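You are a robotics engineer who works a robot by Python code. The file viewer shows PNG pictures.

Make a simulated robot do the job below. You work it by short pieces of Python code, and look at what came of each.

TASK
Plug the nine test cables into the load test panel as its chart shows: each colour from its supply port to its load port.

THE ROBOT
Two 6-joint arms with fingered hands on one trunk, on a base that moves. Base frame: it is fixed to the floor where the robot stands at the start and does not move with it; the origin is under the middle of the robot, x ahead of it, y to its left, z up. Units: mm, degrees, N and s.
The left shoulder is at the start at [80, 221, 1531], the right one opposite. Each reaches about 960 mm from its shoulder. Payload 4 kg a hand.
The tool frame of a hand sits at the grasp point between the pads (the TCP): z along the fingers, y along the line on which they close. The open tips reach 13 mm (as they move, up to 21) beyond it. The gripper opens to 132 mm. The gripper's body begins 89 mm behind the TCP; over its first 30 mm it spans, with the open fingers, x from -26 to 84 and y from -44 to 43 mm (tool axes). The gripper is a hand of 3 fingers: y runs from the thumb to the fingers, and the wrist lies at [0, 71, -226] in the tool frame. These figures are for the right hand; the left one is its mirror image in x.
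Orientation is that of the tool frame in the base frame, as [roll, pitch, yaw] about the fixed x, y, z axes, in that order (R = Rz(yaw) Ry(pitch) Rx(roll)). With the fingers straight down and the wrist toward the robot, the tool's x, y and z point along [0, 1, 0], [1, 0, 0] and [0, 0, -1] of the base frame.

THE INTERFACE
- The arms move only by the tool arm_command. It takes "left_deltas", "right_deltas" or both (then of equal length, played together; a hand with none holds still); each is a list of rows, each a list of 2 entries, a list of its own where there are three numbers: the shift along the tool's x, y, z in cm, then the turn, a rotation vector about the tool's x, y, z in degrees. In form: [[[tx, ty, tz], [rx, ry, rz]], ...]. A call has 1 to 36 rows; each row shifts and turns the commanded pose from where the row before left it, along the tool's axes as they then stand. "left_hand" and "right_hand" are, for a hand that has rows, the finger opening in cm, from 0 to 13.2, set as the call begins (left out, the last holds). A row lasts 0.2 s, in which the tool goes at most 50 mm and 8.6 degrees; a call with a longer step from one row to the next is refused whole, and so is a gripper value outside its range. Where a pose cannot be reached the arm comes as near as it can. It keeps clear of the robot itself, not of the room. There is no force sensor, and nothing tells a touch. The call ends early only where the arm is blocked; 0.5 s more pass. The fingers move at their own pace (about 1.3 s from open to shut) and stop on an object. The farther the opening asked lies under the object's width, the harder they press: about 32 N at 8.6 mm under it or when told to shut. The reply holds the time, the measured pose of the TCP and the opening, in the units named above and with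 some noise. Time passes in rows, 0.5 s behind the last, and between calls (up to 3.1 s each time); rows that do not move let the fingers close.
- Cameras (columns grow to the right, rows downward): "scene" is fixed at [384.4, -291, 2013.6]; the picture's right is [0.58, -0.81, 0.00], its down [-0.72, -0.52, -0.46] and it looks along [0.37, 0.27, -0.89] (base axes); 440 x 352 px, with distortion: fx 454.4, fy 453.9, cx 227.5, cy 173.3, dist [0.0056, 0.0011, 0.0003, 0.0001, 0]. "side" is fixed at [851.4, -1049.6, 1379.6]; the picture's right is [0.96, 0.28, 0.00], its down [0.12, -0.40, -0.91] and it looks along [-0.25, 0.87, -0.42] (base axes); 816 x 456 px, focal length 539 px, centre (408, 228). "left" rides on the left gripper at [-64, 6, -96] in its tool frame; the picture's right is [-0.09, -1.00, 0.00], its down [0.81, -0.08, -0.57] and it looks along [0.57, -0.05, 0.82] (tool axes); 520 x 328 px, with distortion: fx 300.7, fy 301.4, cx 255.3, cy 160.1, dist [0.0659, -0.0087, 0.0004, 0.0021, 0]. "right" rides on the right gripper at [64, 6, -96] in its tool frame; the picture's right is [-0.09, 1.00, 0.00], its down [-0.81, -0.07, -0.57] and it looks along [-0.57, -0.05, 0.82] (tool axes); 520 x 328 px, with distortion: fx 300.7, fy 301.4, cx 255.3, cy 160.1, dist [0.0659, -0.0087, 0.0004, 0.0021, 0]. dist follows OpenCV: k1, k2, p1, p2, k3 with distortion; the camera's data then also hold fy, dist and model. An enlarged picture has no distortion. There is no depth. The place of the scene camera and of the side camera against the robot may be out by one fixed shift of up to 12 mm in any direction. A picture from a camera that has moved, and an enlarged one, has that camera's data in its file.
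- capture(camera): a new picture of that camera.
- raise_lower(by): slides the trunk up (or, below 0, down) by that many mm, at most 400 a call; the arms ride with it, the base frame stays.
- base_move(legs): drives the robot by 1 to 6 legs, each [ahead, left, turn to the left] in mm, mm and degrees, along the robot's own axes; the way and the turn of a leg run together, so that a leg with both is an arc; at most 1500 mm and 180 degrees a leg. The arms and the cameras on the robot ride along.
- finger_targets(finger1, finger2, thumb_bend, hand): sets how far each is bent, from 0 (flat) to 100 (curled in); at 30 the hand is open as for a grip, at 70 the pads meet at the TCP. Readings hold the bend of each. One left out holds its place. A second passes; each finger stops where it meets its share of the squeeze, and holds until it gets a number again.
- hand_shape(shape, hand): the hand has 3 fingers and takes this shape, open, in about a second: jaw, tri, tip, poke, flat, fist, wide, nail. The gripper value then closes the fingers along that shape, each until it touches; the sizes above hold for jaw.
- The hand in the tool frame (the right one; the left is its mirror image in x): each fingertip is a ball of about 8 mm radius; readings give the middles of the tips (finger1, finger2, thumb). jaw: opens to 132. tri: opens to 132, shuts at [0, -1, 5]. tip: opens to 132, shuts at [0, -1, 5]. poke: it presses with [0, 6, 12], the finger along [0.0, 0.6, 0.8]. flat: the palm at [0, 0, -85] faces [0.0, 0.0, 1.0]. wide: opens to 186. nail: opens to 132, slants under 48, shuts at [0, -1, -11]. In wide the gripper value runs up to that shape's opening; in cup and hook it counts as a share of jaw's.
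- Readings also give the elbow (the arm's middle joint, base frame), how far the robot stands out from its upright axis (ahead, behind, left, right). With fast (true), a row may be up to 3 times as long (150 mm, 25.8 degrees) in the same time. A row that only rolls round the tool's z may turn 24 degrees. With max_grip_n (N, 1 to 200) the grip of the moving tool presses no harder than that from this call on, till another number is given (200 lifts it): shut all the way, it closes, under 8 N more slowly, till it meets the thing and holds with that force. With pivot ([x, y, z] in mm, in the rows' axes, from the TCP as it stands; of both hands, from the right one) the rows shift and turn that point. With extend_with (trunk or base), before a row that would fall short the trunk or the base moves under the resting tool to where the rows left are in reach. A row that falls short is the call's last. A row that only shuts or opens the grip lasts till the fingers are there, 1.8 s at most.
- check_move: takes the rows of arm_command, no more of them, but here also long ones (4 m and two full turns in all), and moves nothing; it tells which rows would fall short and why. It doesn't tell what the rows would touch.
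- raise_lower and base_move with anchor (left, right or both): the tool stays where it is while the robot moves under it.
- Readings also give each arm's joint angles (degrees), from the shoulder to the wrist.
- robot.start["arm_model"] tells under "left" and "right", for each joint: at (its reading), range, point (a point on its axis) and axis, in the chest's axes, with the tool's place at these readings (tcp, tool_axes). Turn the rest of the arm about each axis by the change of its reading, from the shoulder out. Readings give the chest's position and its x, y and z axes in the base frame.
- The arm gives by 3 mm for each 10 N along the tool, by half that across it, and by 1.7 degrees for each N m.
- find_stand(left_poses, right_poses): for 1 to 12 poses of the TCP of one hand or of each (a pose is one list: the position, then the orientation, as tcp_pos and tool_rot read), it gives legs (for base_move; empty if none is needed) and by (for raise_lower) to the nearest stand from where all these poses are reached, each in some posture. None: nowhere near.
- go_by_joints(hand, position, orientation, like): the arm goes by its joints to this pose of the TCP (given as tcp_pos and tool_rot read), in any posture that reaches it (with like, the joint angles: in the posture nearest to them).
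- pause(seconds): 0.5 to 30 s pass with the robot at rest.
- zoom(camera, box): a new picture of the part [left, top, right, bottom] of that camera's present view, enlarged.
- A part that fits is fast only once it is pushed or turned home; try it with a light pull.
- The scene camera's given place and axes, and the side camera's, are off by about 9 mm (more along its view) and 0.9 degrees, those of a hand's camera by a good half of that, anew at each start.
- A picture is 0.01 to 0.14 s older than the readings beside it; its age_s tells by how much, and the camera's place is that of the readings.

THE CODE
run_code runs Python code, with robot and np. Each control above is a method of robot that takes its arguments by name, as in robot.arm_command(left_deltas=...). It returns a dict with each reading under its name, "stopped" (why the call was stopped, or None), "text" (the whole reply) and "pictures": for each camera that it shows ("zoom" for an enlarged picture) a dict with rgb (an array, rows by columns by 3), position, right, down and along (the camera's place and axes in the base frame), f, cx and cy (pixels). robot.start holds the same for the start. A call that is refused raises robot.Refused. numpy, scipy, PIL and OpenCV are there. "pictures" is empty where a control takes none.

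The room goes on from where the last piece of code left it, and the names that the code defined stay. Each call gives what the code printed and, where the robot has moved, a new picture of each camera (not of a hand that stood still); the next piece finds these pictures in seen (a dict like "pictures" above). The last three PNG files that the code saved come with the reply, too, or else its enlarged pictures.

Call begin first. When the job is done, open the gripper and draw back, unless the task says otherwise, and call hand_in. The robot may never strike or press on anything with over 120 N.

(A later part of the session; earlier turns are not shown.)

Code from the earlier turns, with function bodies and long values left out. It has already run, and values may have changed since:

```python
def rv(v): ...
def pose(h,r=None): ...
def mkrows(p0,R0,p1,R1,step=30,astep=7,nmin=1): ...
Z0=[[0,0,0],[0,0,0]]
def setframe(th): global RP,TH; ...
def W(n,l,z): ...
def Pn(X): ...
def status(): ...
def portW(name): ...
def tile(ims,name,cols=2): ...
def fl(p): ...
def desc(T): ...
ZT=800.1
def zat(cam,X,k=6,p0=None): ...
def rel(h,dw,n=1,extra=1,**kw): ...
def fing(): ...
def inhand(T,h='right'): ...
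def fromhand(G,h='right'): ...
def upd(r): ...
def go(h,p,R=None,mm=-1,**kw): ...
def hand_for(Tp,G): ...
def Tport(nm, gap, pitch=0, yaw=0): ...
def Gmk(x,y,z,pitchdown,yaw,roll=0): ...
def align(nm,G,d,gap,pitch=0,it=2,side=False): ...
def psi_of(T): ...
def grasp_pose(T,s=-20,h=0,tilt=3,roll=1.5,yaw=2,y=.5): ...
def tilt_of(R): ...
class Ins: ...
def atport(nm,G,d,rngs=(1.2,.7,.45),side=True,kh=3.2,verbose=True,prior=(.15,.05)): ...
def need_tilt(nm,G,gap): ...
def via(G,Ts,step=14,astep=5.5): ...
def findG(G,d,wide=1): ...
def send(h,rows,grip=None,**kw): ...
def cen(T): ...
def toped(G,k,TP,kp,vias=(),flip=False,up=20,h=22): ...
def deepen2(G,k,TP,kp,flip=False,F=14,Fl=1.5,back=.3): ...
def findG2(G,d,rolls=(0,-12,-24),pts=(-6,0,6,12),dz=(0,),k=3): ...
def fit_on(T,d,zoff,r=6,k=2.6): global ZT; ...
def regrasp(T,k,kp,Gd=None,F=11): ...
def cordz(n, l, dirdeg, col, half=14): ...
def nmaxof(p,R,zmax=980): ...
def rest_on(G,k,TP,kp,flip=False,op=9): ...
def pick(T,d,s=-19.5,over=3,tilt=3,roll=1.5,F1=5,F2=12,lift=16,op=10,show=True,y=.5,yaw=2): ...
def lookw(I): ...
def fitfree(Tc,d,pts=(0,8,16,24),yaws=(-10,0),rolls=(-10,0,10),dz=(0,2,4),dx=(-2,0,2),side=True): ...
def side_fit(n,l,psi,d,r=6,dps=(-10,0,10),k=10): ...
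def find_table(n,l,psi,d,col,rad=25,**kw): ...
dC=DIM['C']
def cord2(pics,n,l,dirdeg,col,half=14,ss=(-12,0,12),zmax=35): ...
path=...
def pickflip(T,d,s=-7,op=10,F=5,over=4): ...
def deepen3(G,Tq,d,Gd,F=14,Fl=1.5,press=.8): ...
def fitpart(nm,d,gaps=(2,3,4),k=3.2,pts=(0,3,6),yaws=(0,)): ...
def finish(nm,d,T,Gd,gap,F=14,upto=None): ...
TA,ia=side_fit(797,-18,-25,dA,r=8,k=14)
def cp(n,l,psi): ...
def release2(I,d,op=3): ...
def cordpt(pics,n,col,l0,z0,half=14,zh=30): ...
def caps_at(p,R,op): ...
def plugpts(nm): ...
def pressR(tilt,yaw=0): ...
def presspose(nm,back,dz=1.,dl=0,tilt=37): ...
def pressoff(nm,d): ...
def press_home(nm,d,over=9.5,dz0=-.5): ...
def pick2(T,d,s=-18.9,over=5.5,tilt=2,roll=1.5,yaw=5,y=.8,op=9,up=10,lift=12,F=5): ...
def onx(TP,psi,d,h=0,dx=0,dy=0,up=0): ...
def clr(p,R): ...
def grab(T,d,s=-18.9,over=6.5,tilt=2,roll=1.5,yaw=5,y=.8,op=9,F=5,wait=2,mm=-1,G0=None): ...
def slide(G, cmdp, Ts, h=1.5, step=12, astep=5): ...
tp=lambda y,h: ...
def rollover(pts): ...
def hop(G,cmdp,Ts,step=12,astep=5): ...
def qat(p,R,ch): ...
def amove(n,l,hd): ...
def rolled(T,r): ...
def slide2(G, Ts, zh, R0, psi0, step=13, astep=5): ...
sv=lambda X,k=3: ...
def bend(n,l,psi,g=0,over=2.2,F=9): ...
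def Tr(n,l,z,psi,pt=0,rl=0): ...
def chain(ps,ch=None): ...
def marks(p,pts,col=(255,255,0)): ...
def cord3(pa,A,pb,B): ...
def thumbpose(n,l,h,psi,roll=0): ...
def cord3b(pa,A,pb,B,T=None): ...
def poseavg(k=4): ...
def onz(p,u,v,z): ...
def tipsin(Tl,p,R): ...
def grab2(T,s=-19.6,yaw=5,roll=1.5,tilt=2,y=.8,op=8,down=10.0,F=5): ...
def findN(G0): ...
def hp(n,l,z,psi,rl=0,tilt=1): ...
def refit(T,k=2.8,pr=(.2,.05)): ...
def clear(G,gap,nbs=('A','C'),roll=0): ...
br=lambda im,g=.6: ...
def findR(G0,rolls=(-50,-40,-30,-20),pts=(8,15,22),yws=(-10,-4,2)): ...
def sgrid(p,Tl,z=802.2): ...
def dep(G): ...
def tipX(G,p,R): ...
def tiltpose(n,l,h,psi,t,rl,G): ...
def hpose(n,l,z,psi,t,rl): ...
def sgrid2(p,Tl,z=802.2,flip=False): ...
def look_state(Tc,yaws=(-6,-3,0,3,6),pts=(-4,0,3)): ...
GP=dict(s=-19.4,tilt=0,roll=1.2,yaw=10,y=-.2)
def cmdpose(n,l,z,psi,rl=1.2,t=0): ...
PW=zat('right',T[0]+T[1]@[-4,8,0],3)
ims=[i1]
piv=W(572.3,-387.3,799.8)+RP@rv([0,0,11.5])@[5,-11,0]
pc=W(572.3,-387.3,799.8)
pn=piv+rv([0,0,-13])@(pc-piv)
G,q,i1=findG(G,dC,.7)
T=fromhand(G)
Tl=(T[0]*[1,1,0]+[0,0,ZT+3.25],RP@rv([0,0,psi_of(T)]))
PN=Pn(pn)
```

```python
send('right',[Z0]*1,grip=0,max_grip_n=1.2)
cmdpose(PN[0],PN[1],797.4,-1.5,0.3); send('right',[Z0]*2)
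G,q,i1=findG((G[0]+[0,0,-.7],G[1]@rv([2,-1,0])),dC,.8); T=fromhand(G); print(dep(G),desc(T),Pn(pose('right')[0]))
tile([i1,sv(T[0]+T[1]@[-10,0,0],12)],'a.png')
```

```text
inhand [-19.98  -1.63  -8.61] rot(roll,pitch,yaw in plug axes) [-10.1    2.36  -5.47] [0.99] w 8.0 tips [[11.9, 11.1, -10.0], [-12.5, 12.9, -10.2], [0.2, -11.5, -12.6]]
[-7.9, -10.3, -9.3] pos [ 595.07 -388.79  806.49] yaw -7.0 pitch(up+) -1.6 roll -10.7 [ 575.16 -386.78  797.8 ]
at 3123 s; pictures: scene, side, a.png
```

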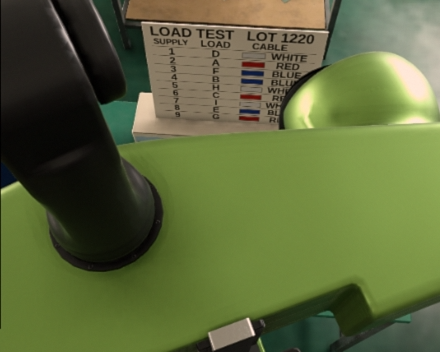

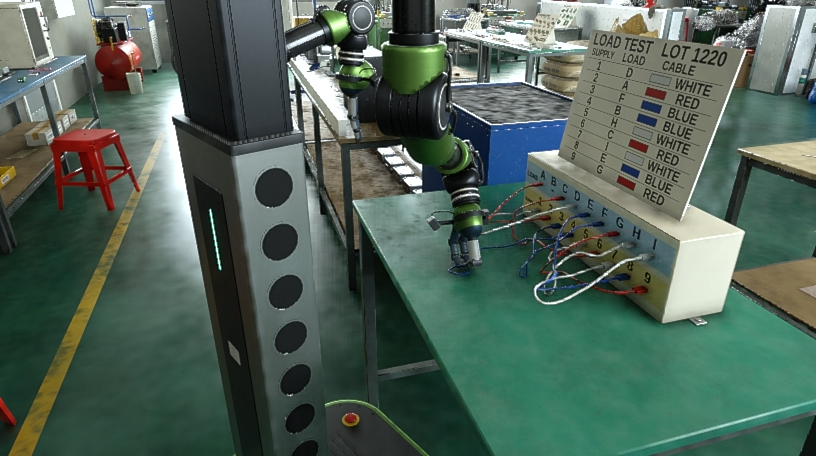

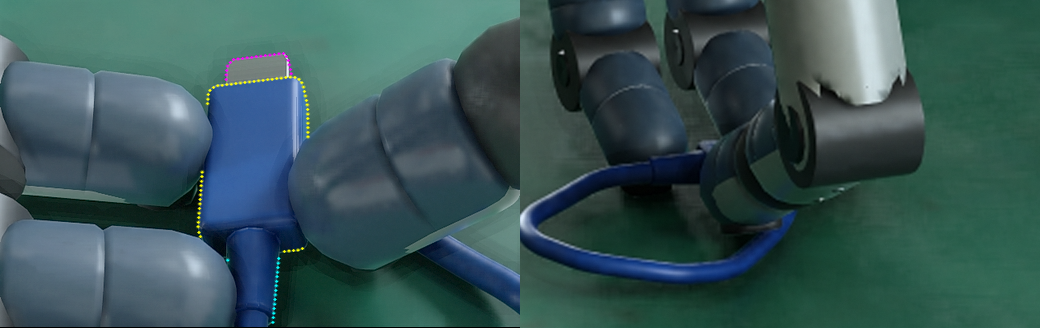

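```python
send('right',[Z0]*1,grip=9.0,max_grip_n=200); print(fing(),Pn(pose('right')[0]))
G,q,i1=findG((G[0],G[1]@rv([3,0,0])),dC,1); T=fromhand(G); print(dep(G),desc(T))
Tl=(T[0]*[1,1,0]+[0,0,ZT+3.25],RP@rv([0,0,psi_of(T)]))
tile([i1,sv(T[0]+T[1]@[-10,0,0],12),sgrid(zat('right',T[0]+T[1]@[-4,8,0],1.6),Tl,802.0)],'a.png')
```

```text
w 9.4 tips [[12.4, 13.2, -10.7], [-12.5, 12.9, -10.2], [0.2, -11.5, -12.6]] [ 575.21 -386.69  797.9 ]
inhand [-20.23  -2.29  -8.49] rot(roll,pitch,yaw in plug axes) [-10.19   0.91  -8.54] [0.99] w 9.4 tips [[12.4, 13.2, -10.7], [-12.5, 12.9, -10.2], [0.2, -11.5, -12.6]]
[-7.5, -9.6, -8.2] pos [ 595.36 -389.37  806.48] yaw -9.9 pitch(up+) 0.1 roll -10.7
at 3124 s; pictures: scene, side, a.png
```

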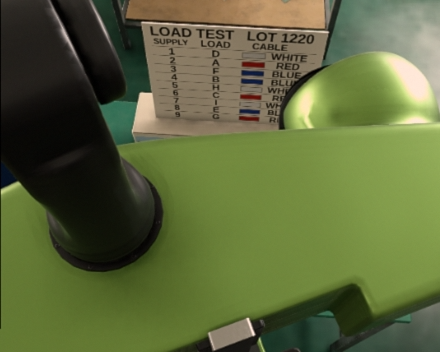

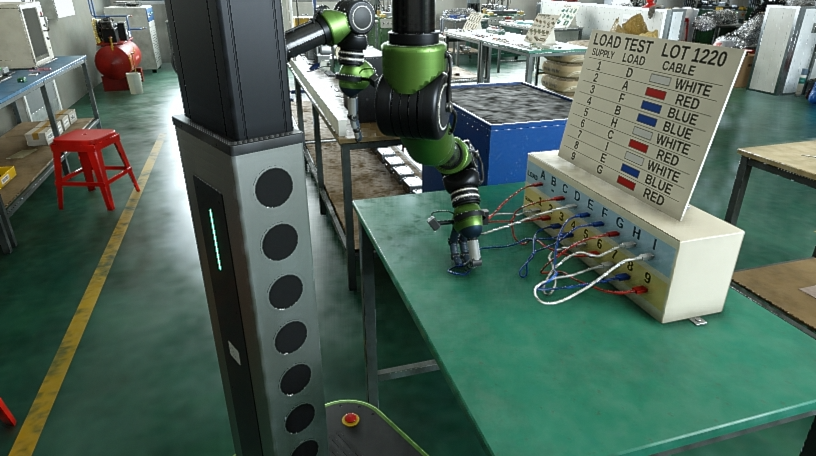

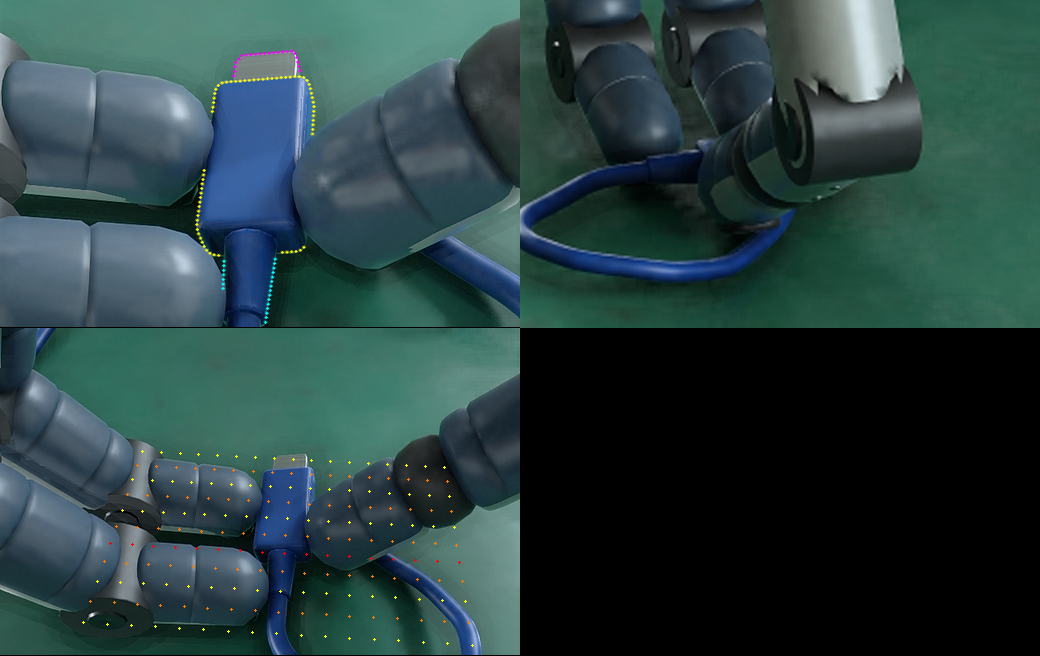

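```python
send('right',[Z0]*3,grip=0,max_grip_n=3)
ps=[hpose(576,-387,815,-2,0,0),hpose(585,-390,850,-8,0,0),hpose(598,-397,848,-30,0,0),hpose(599,-398,815,-30,0,1.2),hpose(599,-398,805,-30,0,1.2)]
print(chain(ps))
rows=[]; p,R=pose('right')
for pn,Rn in ps: rows+=mkrows(p,R,pn,Rn,step=7,astep=4); p,R=pn,Rn
send('right',rows+[Z0])
G,q,i1=findG(G,dC,.8); T=fromhand(G); print(dep(G),desc(T),Pn(pose('right')[0]))
Tl=(T[0]*[1,1,0]+[0,0,ZT+3.25],RP@rv([0,0,psi_of(T)])); print(tipsin(Tl,*pose('right')))
tile([i1,sv(T[0]+T[1]@[-20,0,0],10),sgrid(zat('right',T[0]+T[1]@[-24,0,0],1.6),Tl)],'a.png')
```

```text
[13, 6, 2, 3, 7]
inhand [-20.84  -1.97  -9.45] rot(roll,pitch,yaw in plug axes) [-9.91 -5.64 -7.26] [0.97] w 8.1 tips [[11.7, 11.0, -12.0], [-11.6, 12.7, -10.6], [-0.2, -12.4, -12.5]]
[-7.3, -8.3, -5.5] pos [ 616.67 -409.76  813.31] yaw -36.7 pitch(up+) 5.9 roll -10.7 [ 599.47 -397.71  804.  ]
[array([-33.8,   9.2,  15.8]), array([-10.9,  13.5,  14.2]), array([-19.3, -12.7,  16.6])]
at 3129 s; pictures: scene, right, side, a.png
```

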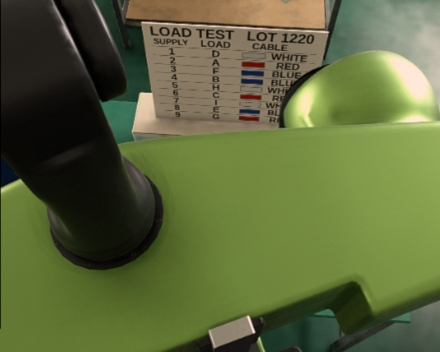

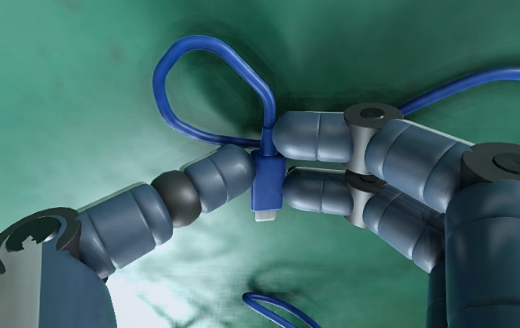

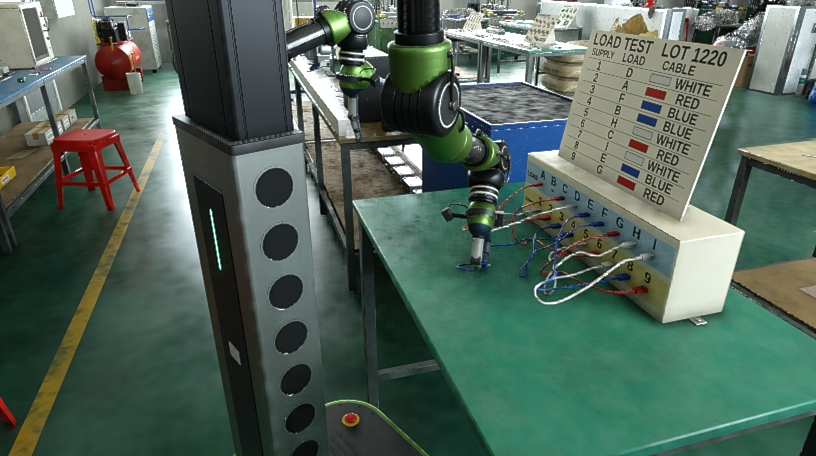

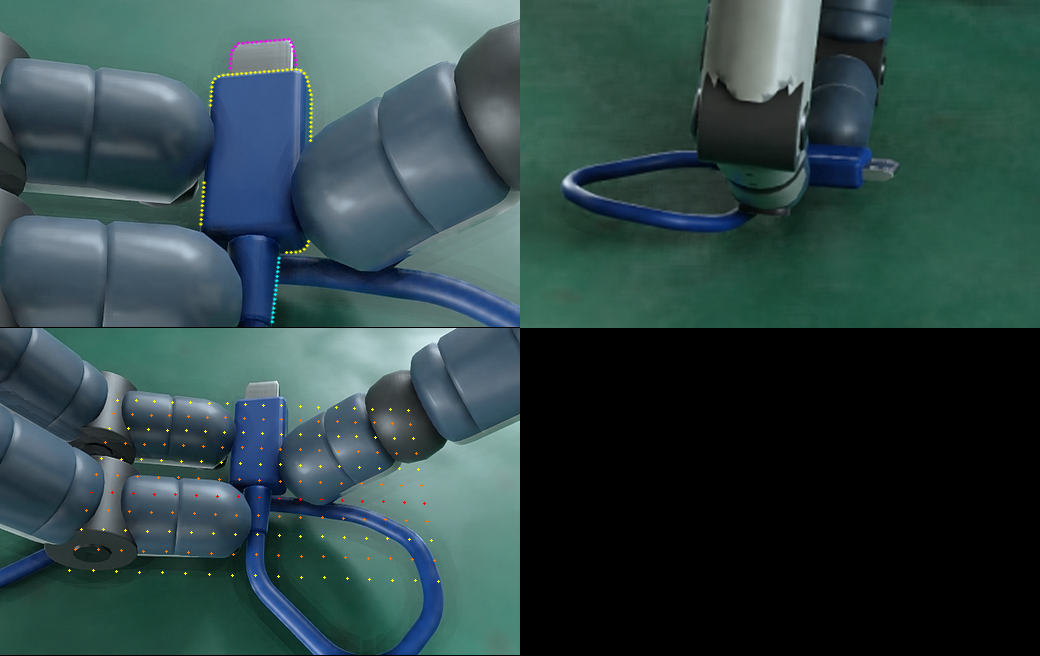

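```python
import inspect
status()
```

```text
left [ 469.08  -66.37 1070.4 ] [147.6, -0.2, 140.6] w 131.8 q [-4.9, -29.1, 0.0, 136.9, -0.2, -115.4, -0.2]
right [ 599.47 -397.71  804.  ] [-178.9, -0.5, -177.9] w 8.1 q [-19.9, -2.9, 0.0, 69.2, -10.8, -106.0, -15.8]
base [412.5, -190.2, 55.8] chest [410.5, -190.3, 1577.6] t 3129.5
at 3129 s; pictures: none, as the robot has not moved
```

```python
G,q,img=findG(G,dC,1); print(dep(G)); sv(img,0) if False else None
```

```text
<lambda> (X, k=3)
inhand [-20.83  -1.96  -9.47] rot(roll,pitch,yaw in plug axes) [-9.84 -5.66 -7.27] [0.97] w 8.1 tips [[11.7, 11.0, -12.0], [-11.6, 12.7, -10.6], [-0.2, -12.4, -12.5]]
[-7.4, -8.3, -5.5]
at 3129 s; pictures: 6562_zoom.png
```

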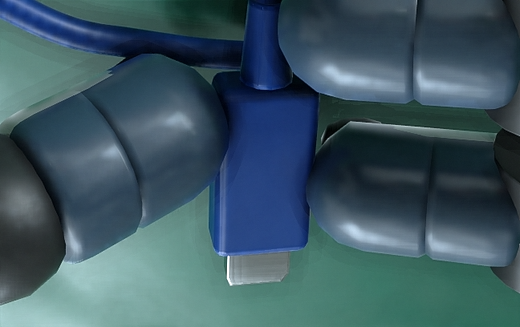

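```python
from PIL import Image
import cv2
r=upd(robot.hand_shape(shape='nail',hand='left'))
ims=[]
for g in (12.,):
    r=upd(robot.arm_command(left_deltas=[Z0]*8,left_hand=g/10))
    print(r['left_grip_width'],r['left_fingertips'])
    pl,Rl=pose('left')
    pc=zat('left',pl+Rl@[0,0,-8],3.5)
    im=br(pc['rgb']).copy()
    def pj(pc,X):
        d=X-np.array(pc['position']); return (pc['cx']+pc['f']*(d@pc['right'])/(d@pc['along']),pc['cy']+pc['f']*(d@pc['down'])/(d@pc['along']))
    im=cv2.resize(im,None,fx=2,fy=2,interpolation=cv2.INTER_CUBIC)
    for y in (-10,-6.25,0,6.25,10):
        a=pj(pc,pl+Rl@[-25,y,-3]); b=pj(pc,pl+Rl@[25,y,-3]); cv2.line(im,(int(2*a[0]),int(2*a[1])),(int(2*b[0]),int(2*b[1])),(255,255,0),1); cv2.putText(im,str(y),(int(2*pj(pc,pl+Rl@[18,y,-3])[0]),int(2*pj(pc,pl+Rl@[18,y,-3])[1])),0,.5,(255,0,0),1)
    for t in r['left_fingertips']:
        a=pj(pc,pl+Rl@np.array(t)); cv2.circle(im,(int(2*a[0]),int(2*a[1])),3,(255,0,0),-1)
    Image.fromarray(im).save('nl.png')
print(pose('left')[0])
```

```text
11.0 [[-12.0, 12.2, -11.0], [11.8, 13.6, -10.8], [-1.1, -15.0, -12.3]]
[ 432.3  193.7 1070.4]
at 3134 s; pictures: scene, left, side, nl.png
```

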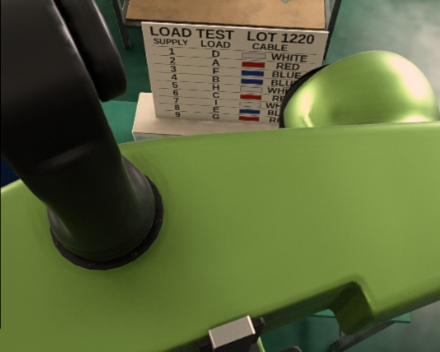

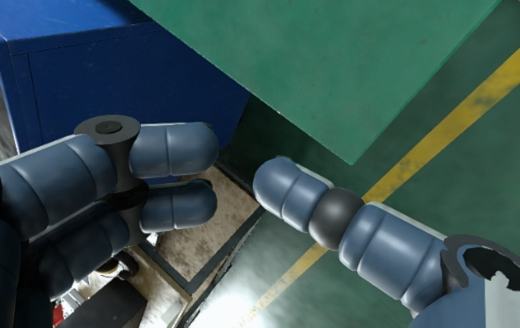

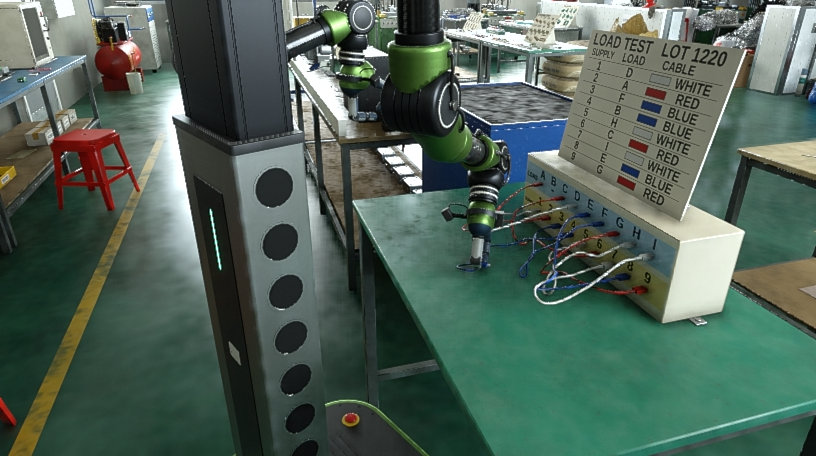

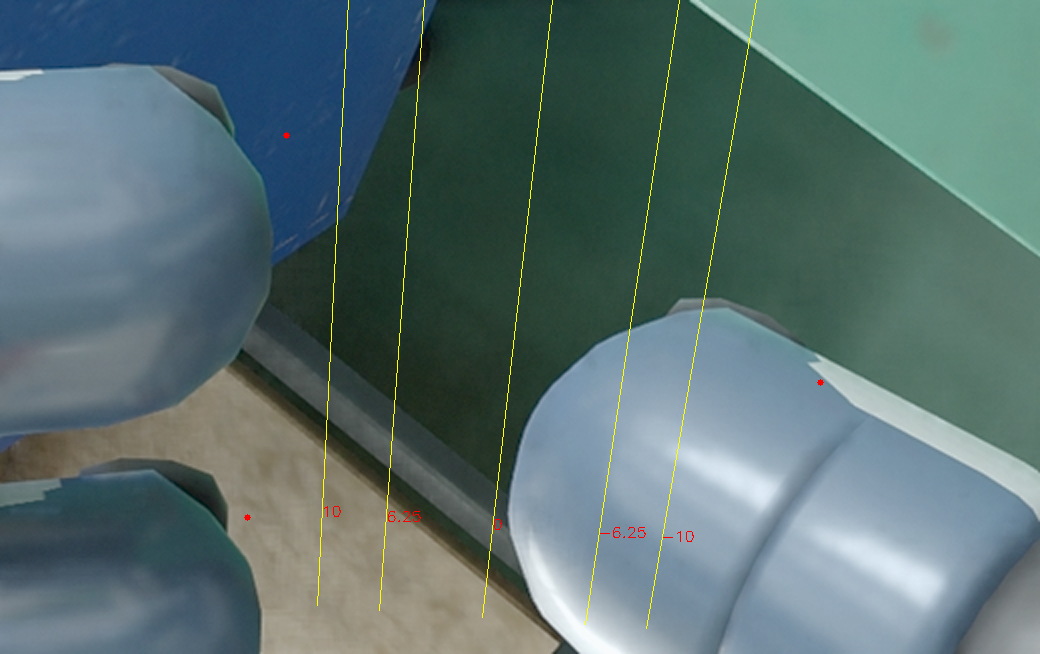

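```python
r=upd(robot.hand_shape(shape='jaw',hand='left'))
send('right',[Z0]*2,grip=0,max_grip_n=1.5)
cmdpose(600.5,-398.3,800,-31); cmdpose(600.5,-398.3,797.3,-31); send('right',[Z0]*2)
print(Pn(pose('right')[0]))
G,q,img=findG(G,dC,1); print(dep(G))
tile([br(sv(pose('right')[0],6)),br(img)],'t.png')
```

```text
[ 599.15 -398.22  799.4 ]
inhand [-20.65  -2.56  -9.01] rot(roll,pitch,yaw in plug axes) [-13.69  -4.39  -7.53] [0.96] w 7.9 tips [[11.7, 11.0, -12.0], [-11.9, 12.8, -10.5], [-0.1, -12.6, -13.4]]
[-6.7, -8.6, -5.5]
at 3137 s; pictures: scene, right, left, side, t.png
```

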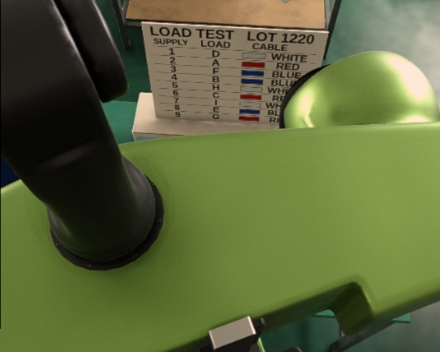

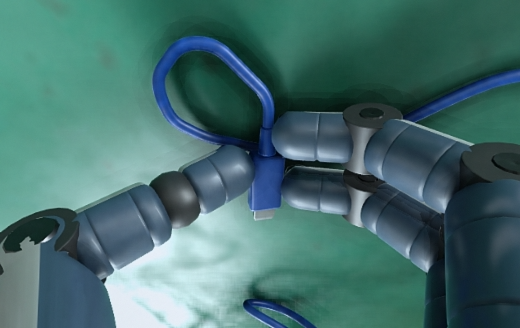

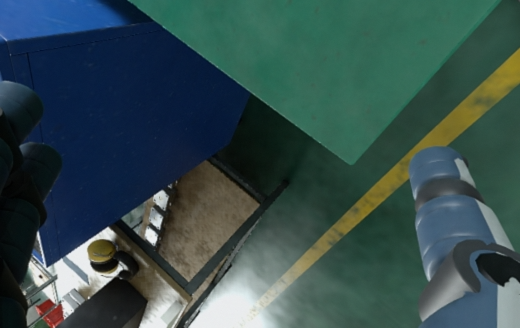

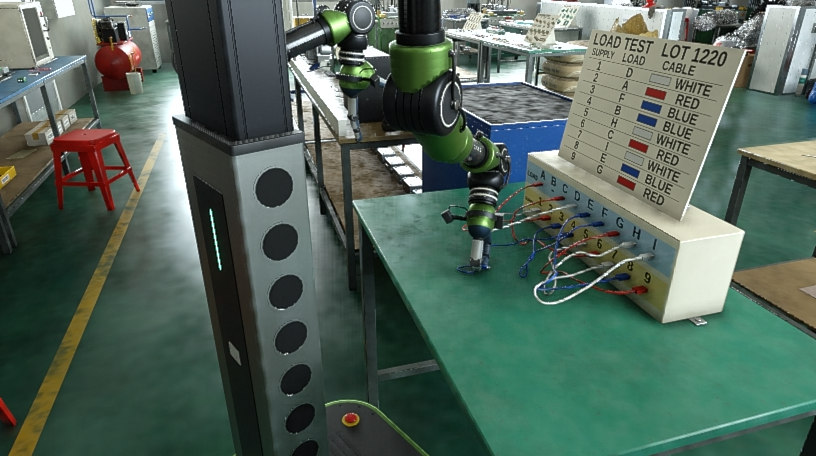

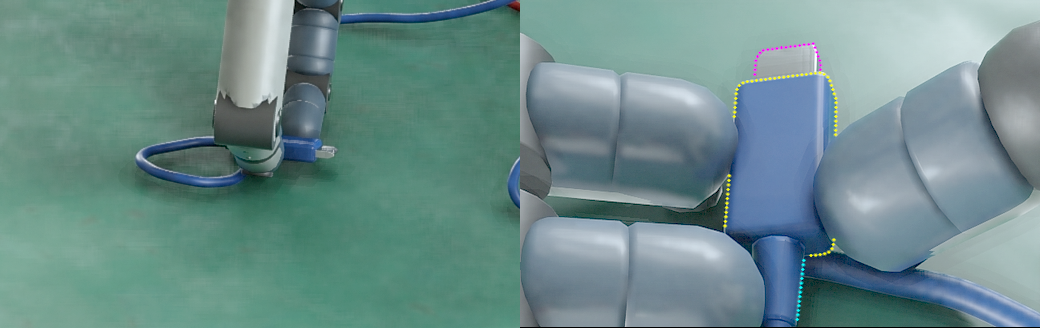

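```python
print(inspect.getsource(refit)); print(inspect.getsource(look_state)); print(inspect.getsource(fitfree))
Tc=fromhand(G)
cmdpose(600.5,-398.3,798.8,-31)
send('right',[Z0]*4,grip=12,max_grip_n=200)
send('right',[Z0]*4,grip=18.5,max_grip_n=200)
cmdpose(600.5,-398.3,803,-31); send('right',[Z0]*2)
print(fing())
res=fitfree(Tc,dC,pts=(0,6,12),yaws=(-8,-3,2),rolls=(0,10),dz=(-2,0),dx=(-2,0,2))
print(type(res),len(res))
```

```text
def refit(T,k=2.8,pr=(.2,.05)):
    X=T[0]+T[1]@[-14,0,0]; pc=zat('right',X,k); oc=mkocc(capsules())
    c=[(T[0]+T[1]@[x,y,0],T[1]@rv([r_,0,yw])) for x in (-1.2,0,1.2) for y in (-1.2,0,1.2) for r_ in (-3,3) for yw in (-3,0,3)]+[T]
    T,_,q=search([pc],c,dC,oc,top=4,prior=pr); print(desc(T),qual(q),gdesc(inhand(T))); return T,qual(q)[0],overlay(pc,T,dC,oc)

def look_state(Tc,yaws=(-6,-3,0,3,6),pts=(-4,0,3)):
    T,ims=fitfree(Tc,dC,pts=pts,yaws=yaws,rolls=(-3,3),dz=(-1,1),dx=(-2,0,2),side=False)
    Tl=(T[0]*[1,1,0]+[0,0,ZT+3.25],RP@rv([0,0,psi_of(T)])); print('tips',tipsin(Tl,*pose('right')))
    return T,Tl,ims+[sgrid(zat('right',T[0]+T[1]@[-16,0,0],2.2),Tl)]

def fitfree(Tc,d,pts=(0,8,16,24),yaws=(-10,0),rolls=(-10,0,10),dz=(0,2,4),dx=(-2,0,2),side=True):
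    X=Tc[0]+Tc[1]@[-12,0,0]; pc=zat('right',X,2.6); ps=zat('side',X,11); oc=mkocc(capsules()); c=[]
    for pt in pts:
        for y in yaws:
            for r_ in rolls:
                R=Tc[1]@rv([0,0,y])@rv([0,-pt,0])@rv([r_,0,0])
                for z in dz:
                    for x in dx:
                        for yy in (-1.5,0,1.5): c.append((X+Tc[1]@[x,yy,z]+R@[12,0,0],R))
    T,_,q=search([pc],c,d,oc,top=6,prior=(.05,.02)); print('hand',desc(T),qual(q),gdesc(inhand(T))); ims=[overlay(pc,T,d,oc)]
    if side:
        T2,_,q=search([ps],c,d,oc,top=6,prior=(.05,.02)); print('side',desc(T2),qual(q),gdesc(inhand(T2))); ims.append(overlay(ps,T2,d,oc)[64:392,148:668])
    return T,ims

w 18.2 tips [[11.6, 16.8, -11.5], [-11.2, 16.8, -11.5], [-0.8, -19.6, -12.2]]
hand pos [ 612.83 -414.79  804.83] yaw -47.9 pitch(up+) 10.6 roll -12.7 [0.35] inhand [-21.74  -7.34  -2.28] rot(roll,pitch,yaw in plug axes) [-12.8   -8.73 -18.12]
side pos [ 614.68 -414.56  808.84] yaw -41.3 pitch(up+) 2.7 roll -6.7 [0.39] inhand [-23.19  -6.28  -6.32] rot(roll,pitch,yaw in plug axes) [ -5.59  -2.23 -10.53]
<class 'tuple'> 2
at 3143 s; pictures: scene, right, side, 6582_zoom.png, 6583_zoom.png
```

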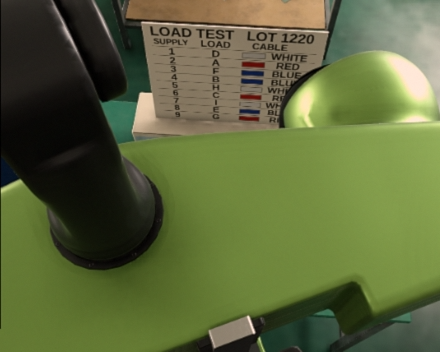

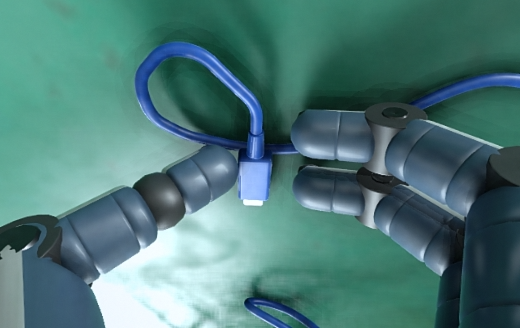

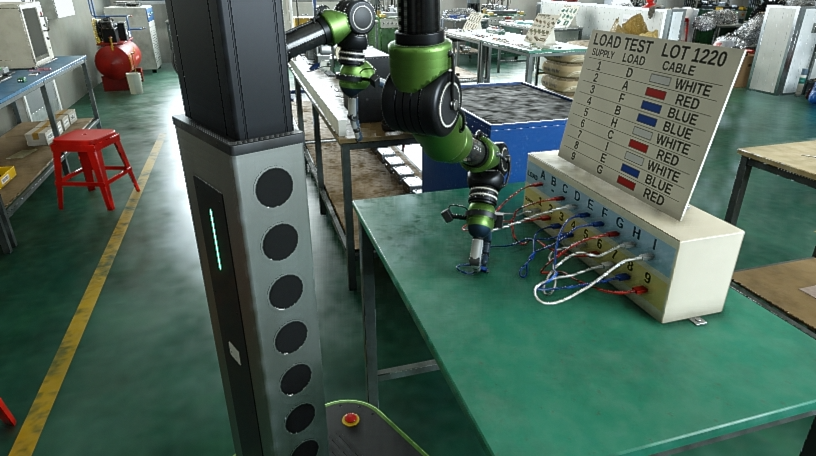

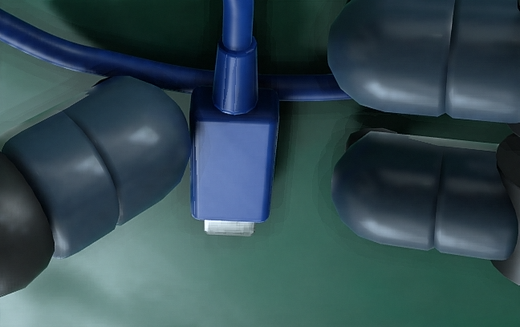

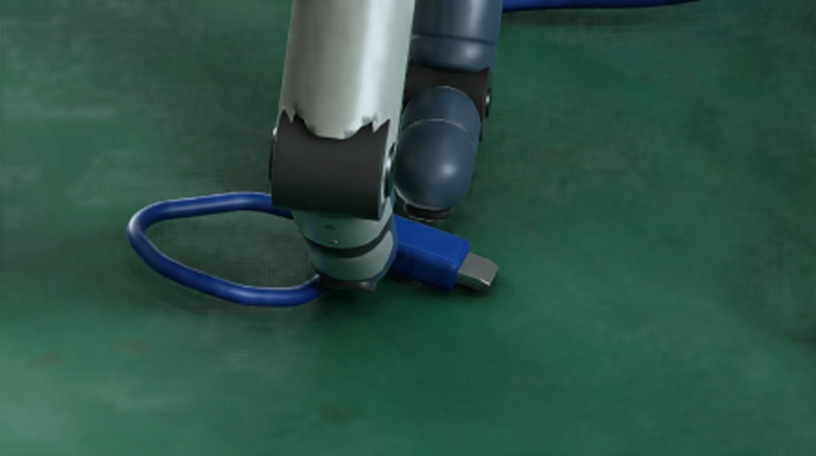

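```python
T,ims=fitfree(Tc,dC,pts=(-20,-15,-10),yaws=(-10,-5,0),rolls=(0,10),dz=(-3,-1,1),dx=(-2,0,2))
T,q,im=refit(T)
Tl=(T[0]*[1,1,0]+[0,0,ZT+3.25],RP@rv([0,0,psi_of(T)]))
tile([br(x) for x in ims]+[br(im),sgrid(zat('right',T[0]+T[1]@[-16,0,0],2.2),Tl)],'t.png')
print(GP)
```

```text
hand pos [ 614.3  -415.13  802.08] yaw -44.9 pitch(up+) -10.6 roll -6.3 [0.44] inhand [-23.2   -6.81   0.45] rot(roll,pitch,yaw in plug axes) [ -3.62  11.12 -13.15]
side pos [ 613.43 -413.97  803.  ] yaw -38.1 pitch(up+) -10.1 roll -0.7 [0.92] inhand [-21.85  -6.28  -0.47] rot(roll,pitch,yaw in plug axes) [ 1.24  9.92 -6.95]
pos [ 612.91 -414.54  803.61] yaw -39.0 pitch(up+) -9.9 roll -1.3 [0.94] inhand [-21.68  -7.06  -1.06] rot(roll,pitch,yaw in plug axes) [ 0.72  9.73 -7.78]
{'s': -19.4, 'tilt': 0, 'roll': 1.2, 'yaw': 10, 'y': -0.2}
at 3143 s; pictures: t.png
```

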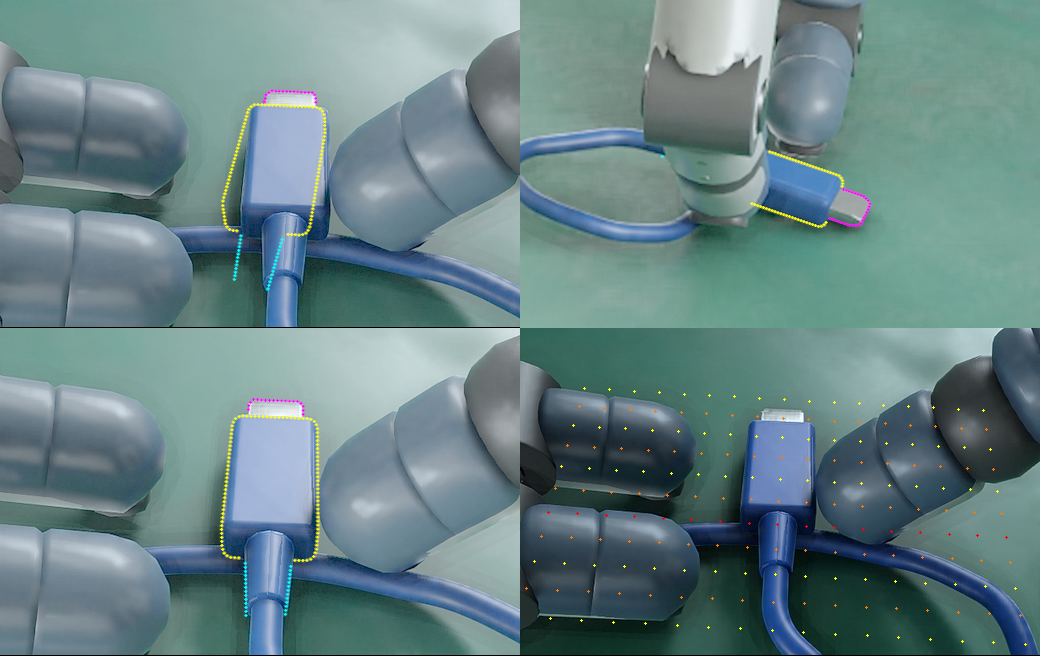

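```python
p,R=grasp_pose(T,h=3,**GP); print(Pn(p))
go('right',p,R,step=3,astep=3)
p,R=grasp_pose(T,h=-.8,**GP); go('right',p,R,step=2,astep=3); send('right',[Z0]*2)
print(Pn(p),Pn(pose('right')[0]))
T,q,im=refit(T)
tile([br(im),br(sv(pose('right')[0],8))],'t.png')
```

```text
[ 597.91 -402.69  801.1 ]
[ 597.91 -402.69  797.3 ] [ 598.05 -403.91  797.6 ]
pos [ 613.29 -415.05  802.72] yaw -39.3 pitch(up+) -10.6 roll 1.2 [0.95] inhand [-18.72  -2.46  -5.07] rot(roll,pitch,yaw in plug axes) [  3.29  10.57 -10.25]
at 3145 s; pictures: scene, right, side, t.png
```

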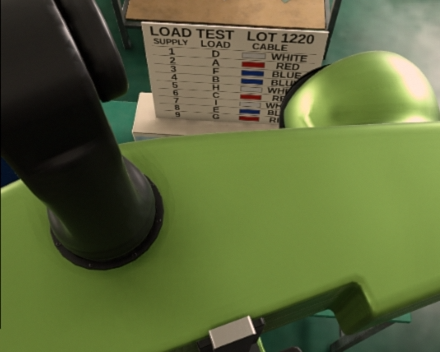

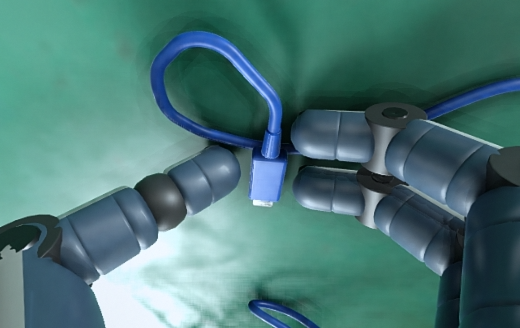

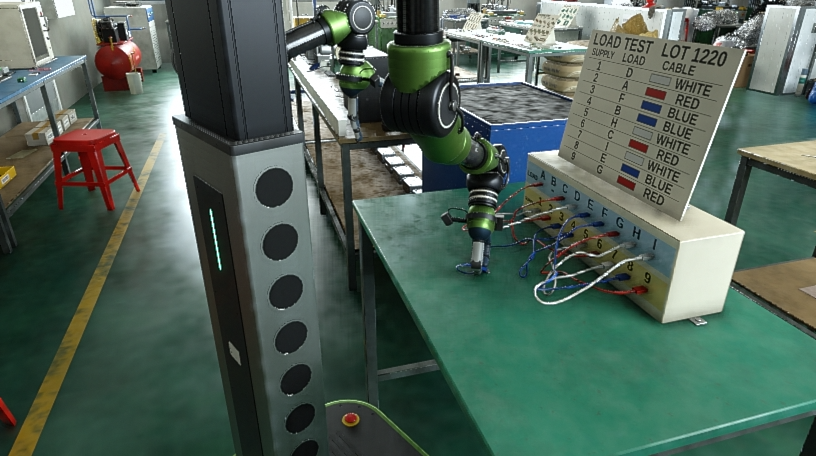

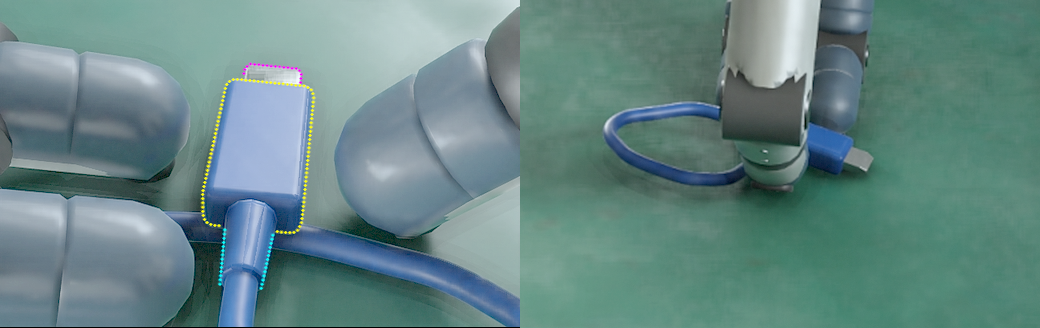

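```python
GP2=dict(GP,s=-20.2)
p,R=grasp_pose(T,h=-.3,**GP2); go('right',p,R,step=2,astep=3)
p,R=grasp_pose(T,h=-2.2,**GP2); go('right',p,R,step=2,astep=3); send('right',[Z0])
print(Pn(p),Pn(pose('right')[0]))
send('right',[Z0]*4,grip=0,max_grip_n=4); print(fing())
G=inhand(T); G,q,im0=findG(G,dC,1.3); print(dep(G))
rel('right',[0,0,4],n=3); rel('right',[0,0,10],n=3)
G,q,im=findG(G,dC,1); print(dep(G))
tile([br(im0),br(im),br(sv(pose('right')[0],6))],'t.png')
```

```text
[ 597.77 -402.67  795.9 ] [ 598.71 -402.67  798.4 ]
w 8.7 tips [[12.1, 10.0, -10.8], [-12.0, 10.0, -11.3], [0.1, -14.4, -12.3]]
inhand [-18.87  -3.89  -6.45] rot(roll,pitch,yaw in plug axes) [-0.21 11.1  -7.94] [0.89] w 8.7 tips [[12.1, 10.0, -10.8], [-12.0, 10.0, -11.3], [0.1, -14.4, -12.3]]
[-8.0, -9.9, -12.5]
inhand [-19.79  -3.37  -4.75] rot(roll,pitch,yaw in plug axes) [ 2.07 11.65 -7.39] [0.92] w 7.5 tips [[12.1, 10.0, -10.8], [-11.8, 10.2, -10.6], [-0.1, -13.6, -12.7]]
[-6.8, -8.4, -11.5]
at 3150 s; pictures: scene, right, side, t.png
```

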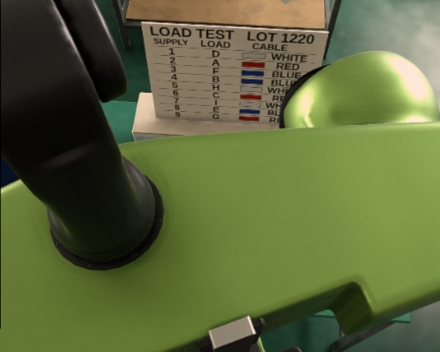

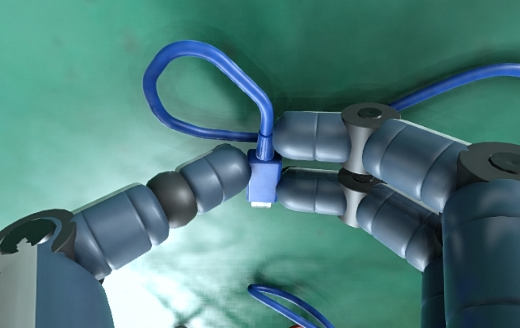

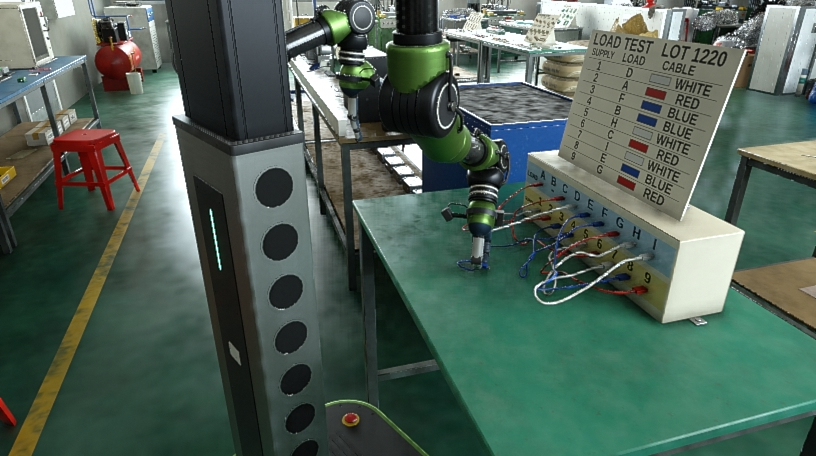

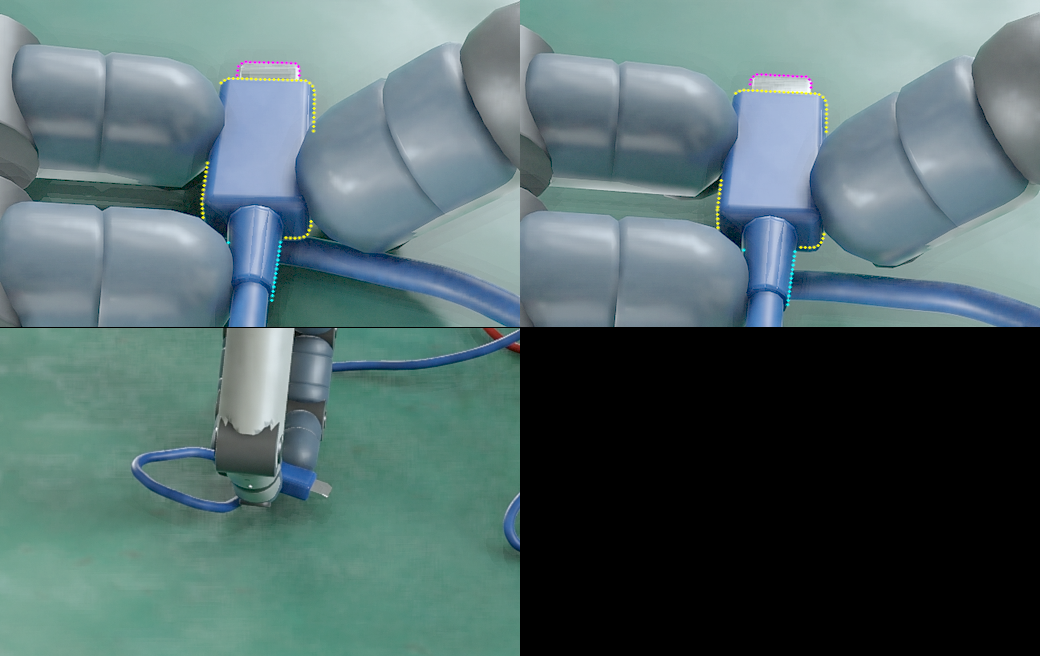

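```python
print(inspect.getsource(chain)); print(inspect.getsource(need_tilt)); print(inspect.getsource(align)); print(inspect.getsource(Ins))
Gdes=Gmk(-20,-2.8,-10,6,-7.4,-6)
TA=Tport('A',7.8); TA=(TA[0]+W(0,1.5,6.5),TA[1])
HA=hand_for(TA,Gdes); print(Pn(HA[0]),tilt_of(HA[1]))
path=[Tr(612,-412,870,-25,-8,0),Tr(625,-400,905,-8,-6,-2),Tr(650,-385,920,5,-4,-3),Tr(700,-325,930,3,-4,-3),Tr(750,-260,942,0,-4,0)]
Hs=[hand_for(v,G) for v in path]+[(HA[0]+W(-25,0,16),HA[1]),HA]
print(chain(Hs))
```

```text
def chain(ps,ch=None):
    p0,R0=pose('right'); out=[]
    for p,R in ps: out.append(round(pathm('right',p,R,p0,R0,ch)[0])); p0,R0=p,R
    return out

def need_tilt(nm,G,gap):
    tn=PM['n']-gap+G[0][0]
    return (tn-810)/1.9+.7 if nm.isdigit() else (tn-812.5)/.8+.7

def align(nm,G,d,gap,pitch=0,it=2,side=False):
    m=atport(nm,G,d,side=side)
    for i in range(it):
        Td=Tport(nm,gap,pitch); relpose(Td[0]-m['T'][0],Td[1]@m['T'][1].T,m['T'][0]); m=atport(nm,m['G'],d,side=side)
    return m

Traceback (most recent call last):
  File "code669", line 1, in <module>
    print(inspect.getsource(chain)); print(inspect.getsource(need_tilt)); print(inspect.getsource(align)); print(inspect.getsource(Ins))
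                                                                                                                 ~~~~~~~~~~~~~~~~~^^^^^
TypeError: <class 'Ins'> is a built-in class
at 3150 s; pictures: none, as the robot has not moved
```

```python
Gdes=Gmk(-20,-2.8,-10,6,-7.4,-6)
TA=Tport('A',7.8); TA=(TA[0]+W(0,1.5,6.5),TA[1])
HA=hand_for(TA,Gdes); print(Pn(HA[0]),tilt_of(HA[1]))
path=[Tr(612,-412,870,-25,-8,0),Tr(625,-400,905,-8,-6,-2),Tr(650,-385,920,5,-4,-3),Tr(700,-325,930,3,-4,-3),Tr(750,-260,942,0,-4,0)]
Hs=[hand_for(v,G) for v in path]+[(HA[0]+W(-25,0,16),HA[1]),HA]
print(chain(Hs))
```

```text
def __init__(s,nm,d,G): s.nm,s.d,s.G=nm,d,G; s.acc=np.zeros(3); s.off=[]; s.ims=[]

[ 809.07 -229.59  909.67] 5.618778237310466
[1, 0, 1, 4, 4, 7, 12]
at 3150 s; pictures: none, as the robot has not moved
```

```python
for pt in (-14,-8,-3,2):
  for rl in (-6,0,5):
    path=[Tr(612,-412,865,-22,pt,rl),Tr(625,-400,900,-5,pt,rl),Tr(650,-385,920,5,pt,rl),Tr(700,-325,930,3,pt,rl),Tr(750,-260,942,0,-4,0)]
    print(pt,rl,chain([hand_for(v,G) for v in path]))
```

```text
-14 -6 [-2, -2, -1, 0, 1]
-14 0 [2, 2, 2, 3, 3]
-14 5 [6, 5, 6, 5, 5]
-8 -6 [-1, -2, 0, 2, 2]
-8 0 [3, 3, 4, 5, 5]
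-8 5 [7, 7, 8, 7, 6]
-3 -6 [-1, -1, 1, 3, 3]
-3 0 [3, 3, 5, 6, 5]
-3 5 [7, 7, 9, 10, 6]
2 -6 [-1, -1, 1, 4, 4]
2 0 [3, 4, 6, 8, 6]
2 5 [8, 8, 11, 12, 6]
at 3150 s; pictures: none, as the robot has not moved
```

```python
path=[Tr(612,-412,865,-22,-8,2),Tr(625,-400,900,-5,-6,2),Tr(650,-385,920,5,-5,1),Tr(700,-325,930,3,-4,0)]
via(G,path,step=12,astep=4.5); send('right',[Z0])
G,q,im=findG(G,dC,1); print(dep(G))
tile([br(im),br(sv(pose('right')[0]+[0,0,-40],3))],'t.png')
```

```text
inhand [-19.65  -3.4   -4.72] rot(roll,pitch,yaw in plug axes) [ 0.97 10.56 -7.75] [0.98] w 7.4 tips [[12.1, 10.0, -10.8], [-11.8, 10.2, -10.6], [-0.1, -13.6, -12.7]]
[-6.4, -8.0, -10.7]
at 3156 s; pictures: scene, right, side, t.png
```

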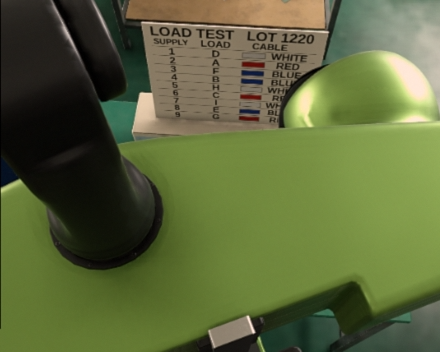

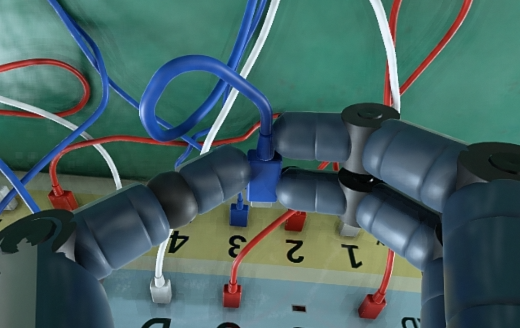

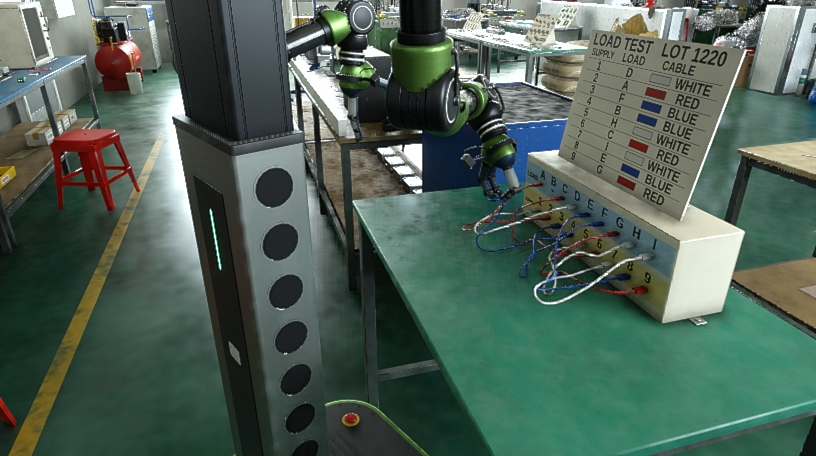

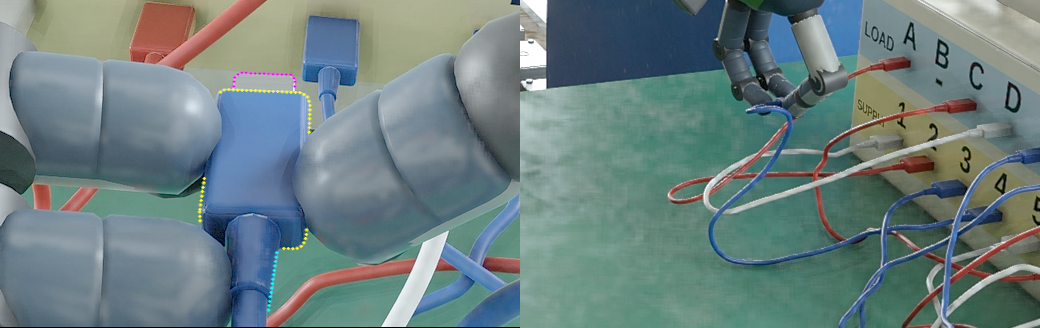

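```python
via(G,[Tr(755,-262,942,0,-4,0)],step=12,astep=4)
go('right',HA[0]+W(-18,0,16),HA[1],step=10,astep=3); send('right',[Z0])
G,q,im=findG(G,dC,1); print(dep(G))
m=atport('A',G,dC,side=True)
tile([br(im),br(m['ims'][1]),br(sv(pose('right')[0]+[0,0,-30],3)),br(sv(portW('A'),9))],'t.png')
```

```text
inhand [-19.35  -3.33  -4.84] rot(roll,pitch,yaw in plug axes) [ 0.61 11.35 -7.49] [1.0] w 7.4 tips [[12.1, 10.0, -10.8], [-11.8, 10.2, -10.6], [-0.1, -13.6, -12.7]]
[-6.6, -8.4, -11.2]
t3160.6 tip-port [-18.07   2.59  16.99] ypr [ 0.5 -5.4  6.7] | G [-19.41  -3.34  -4.78] [ 1.1 11.1 -7.6]  [0.95, 0.84] w 7.4
at 3161 s; pictures: scene, right, side, t.png
```

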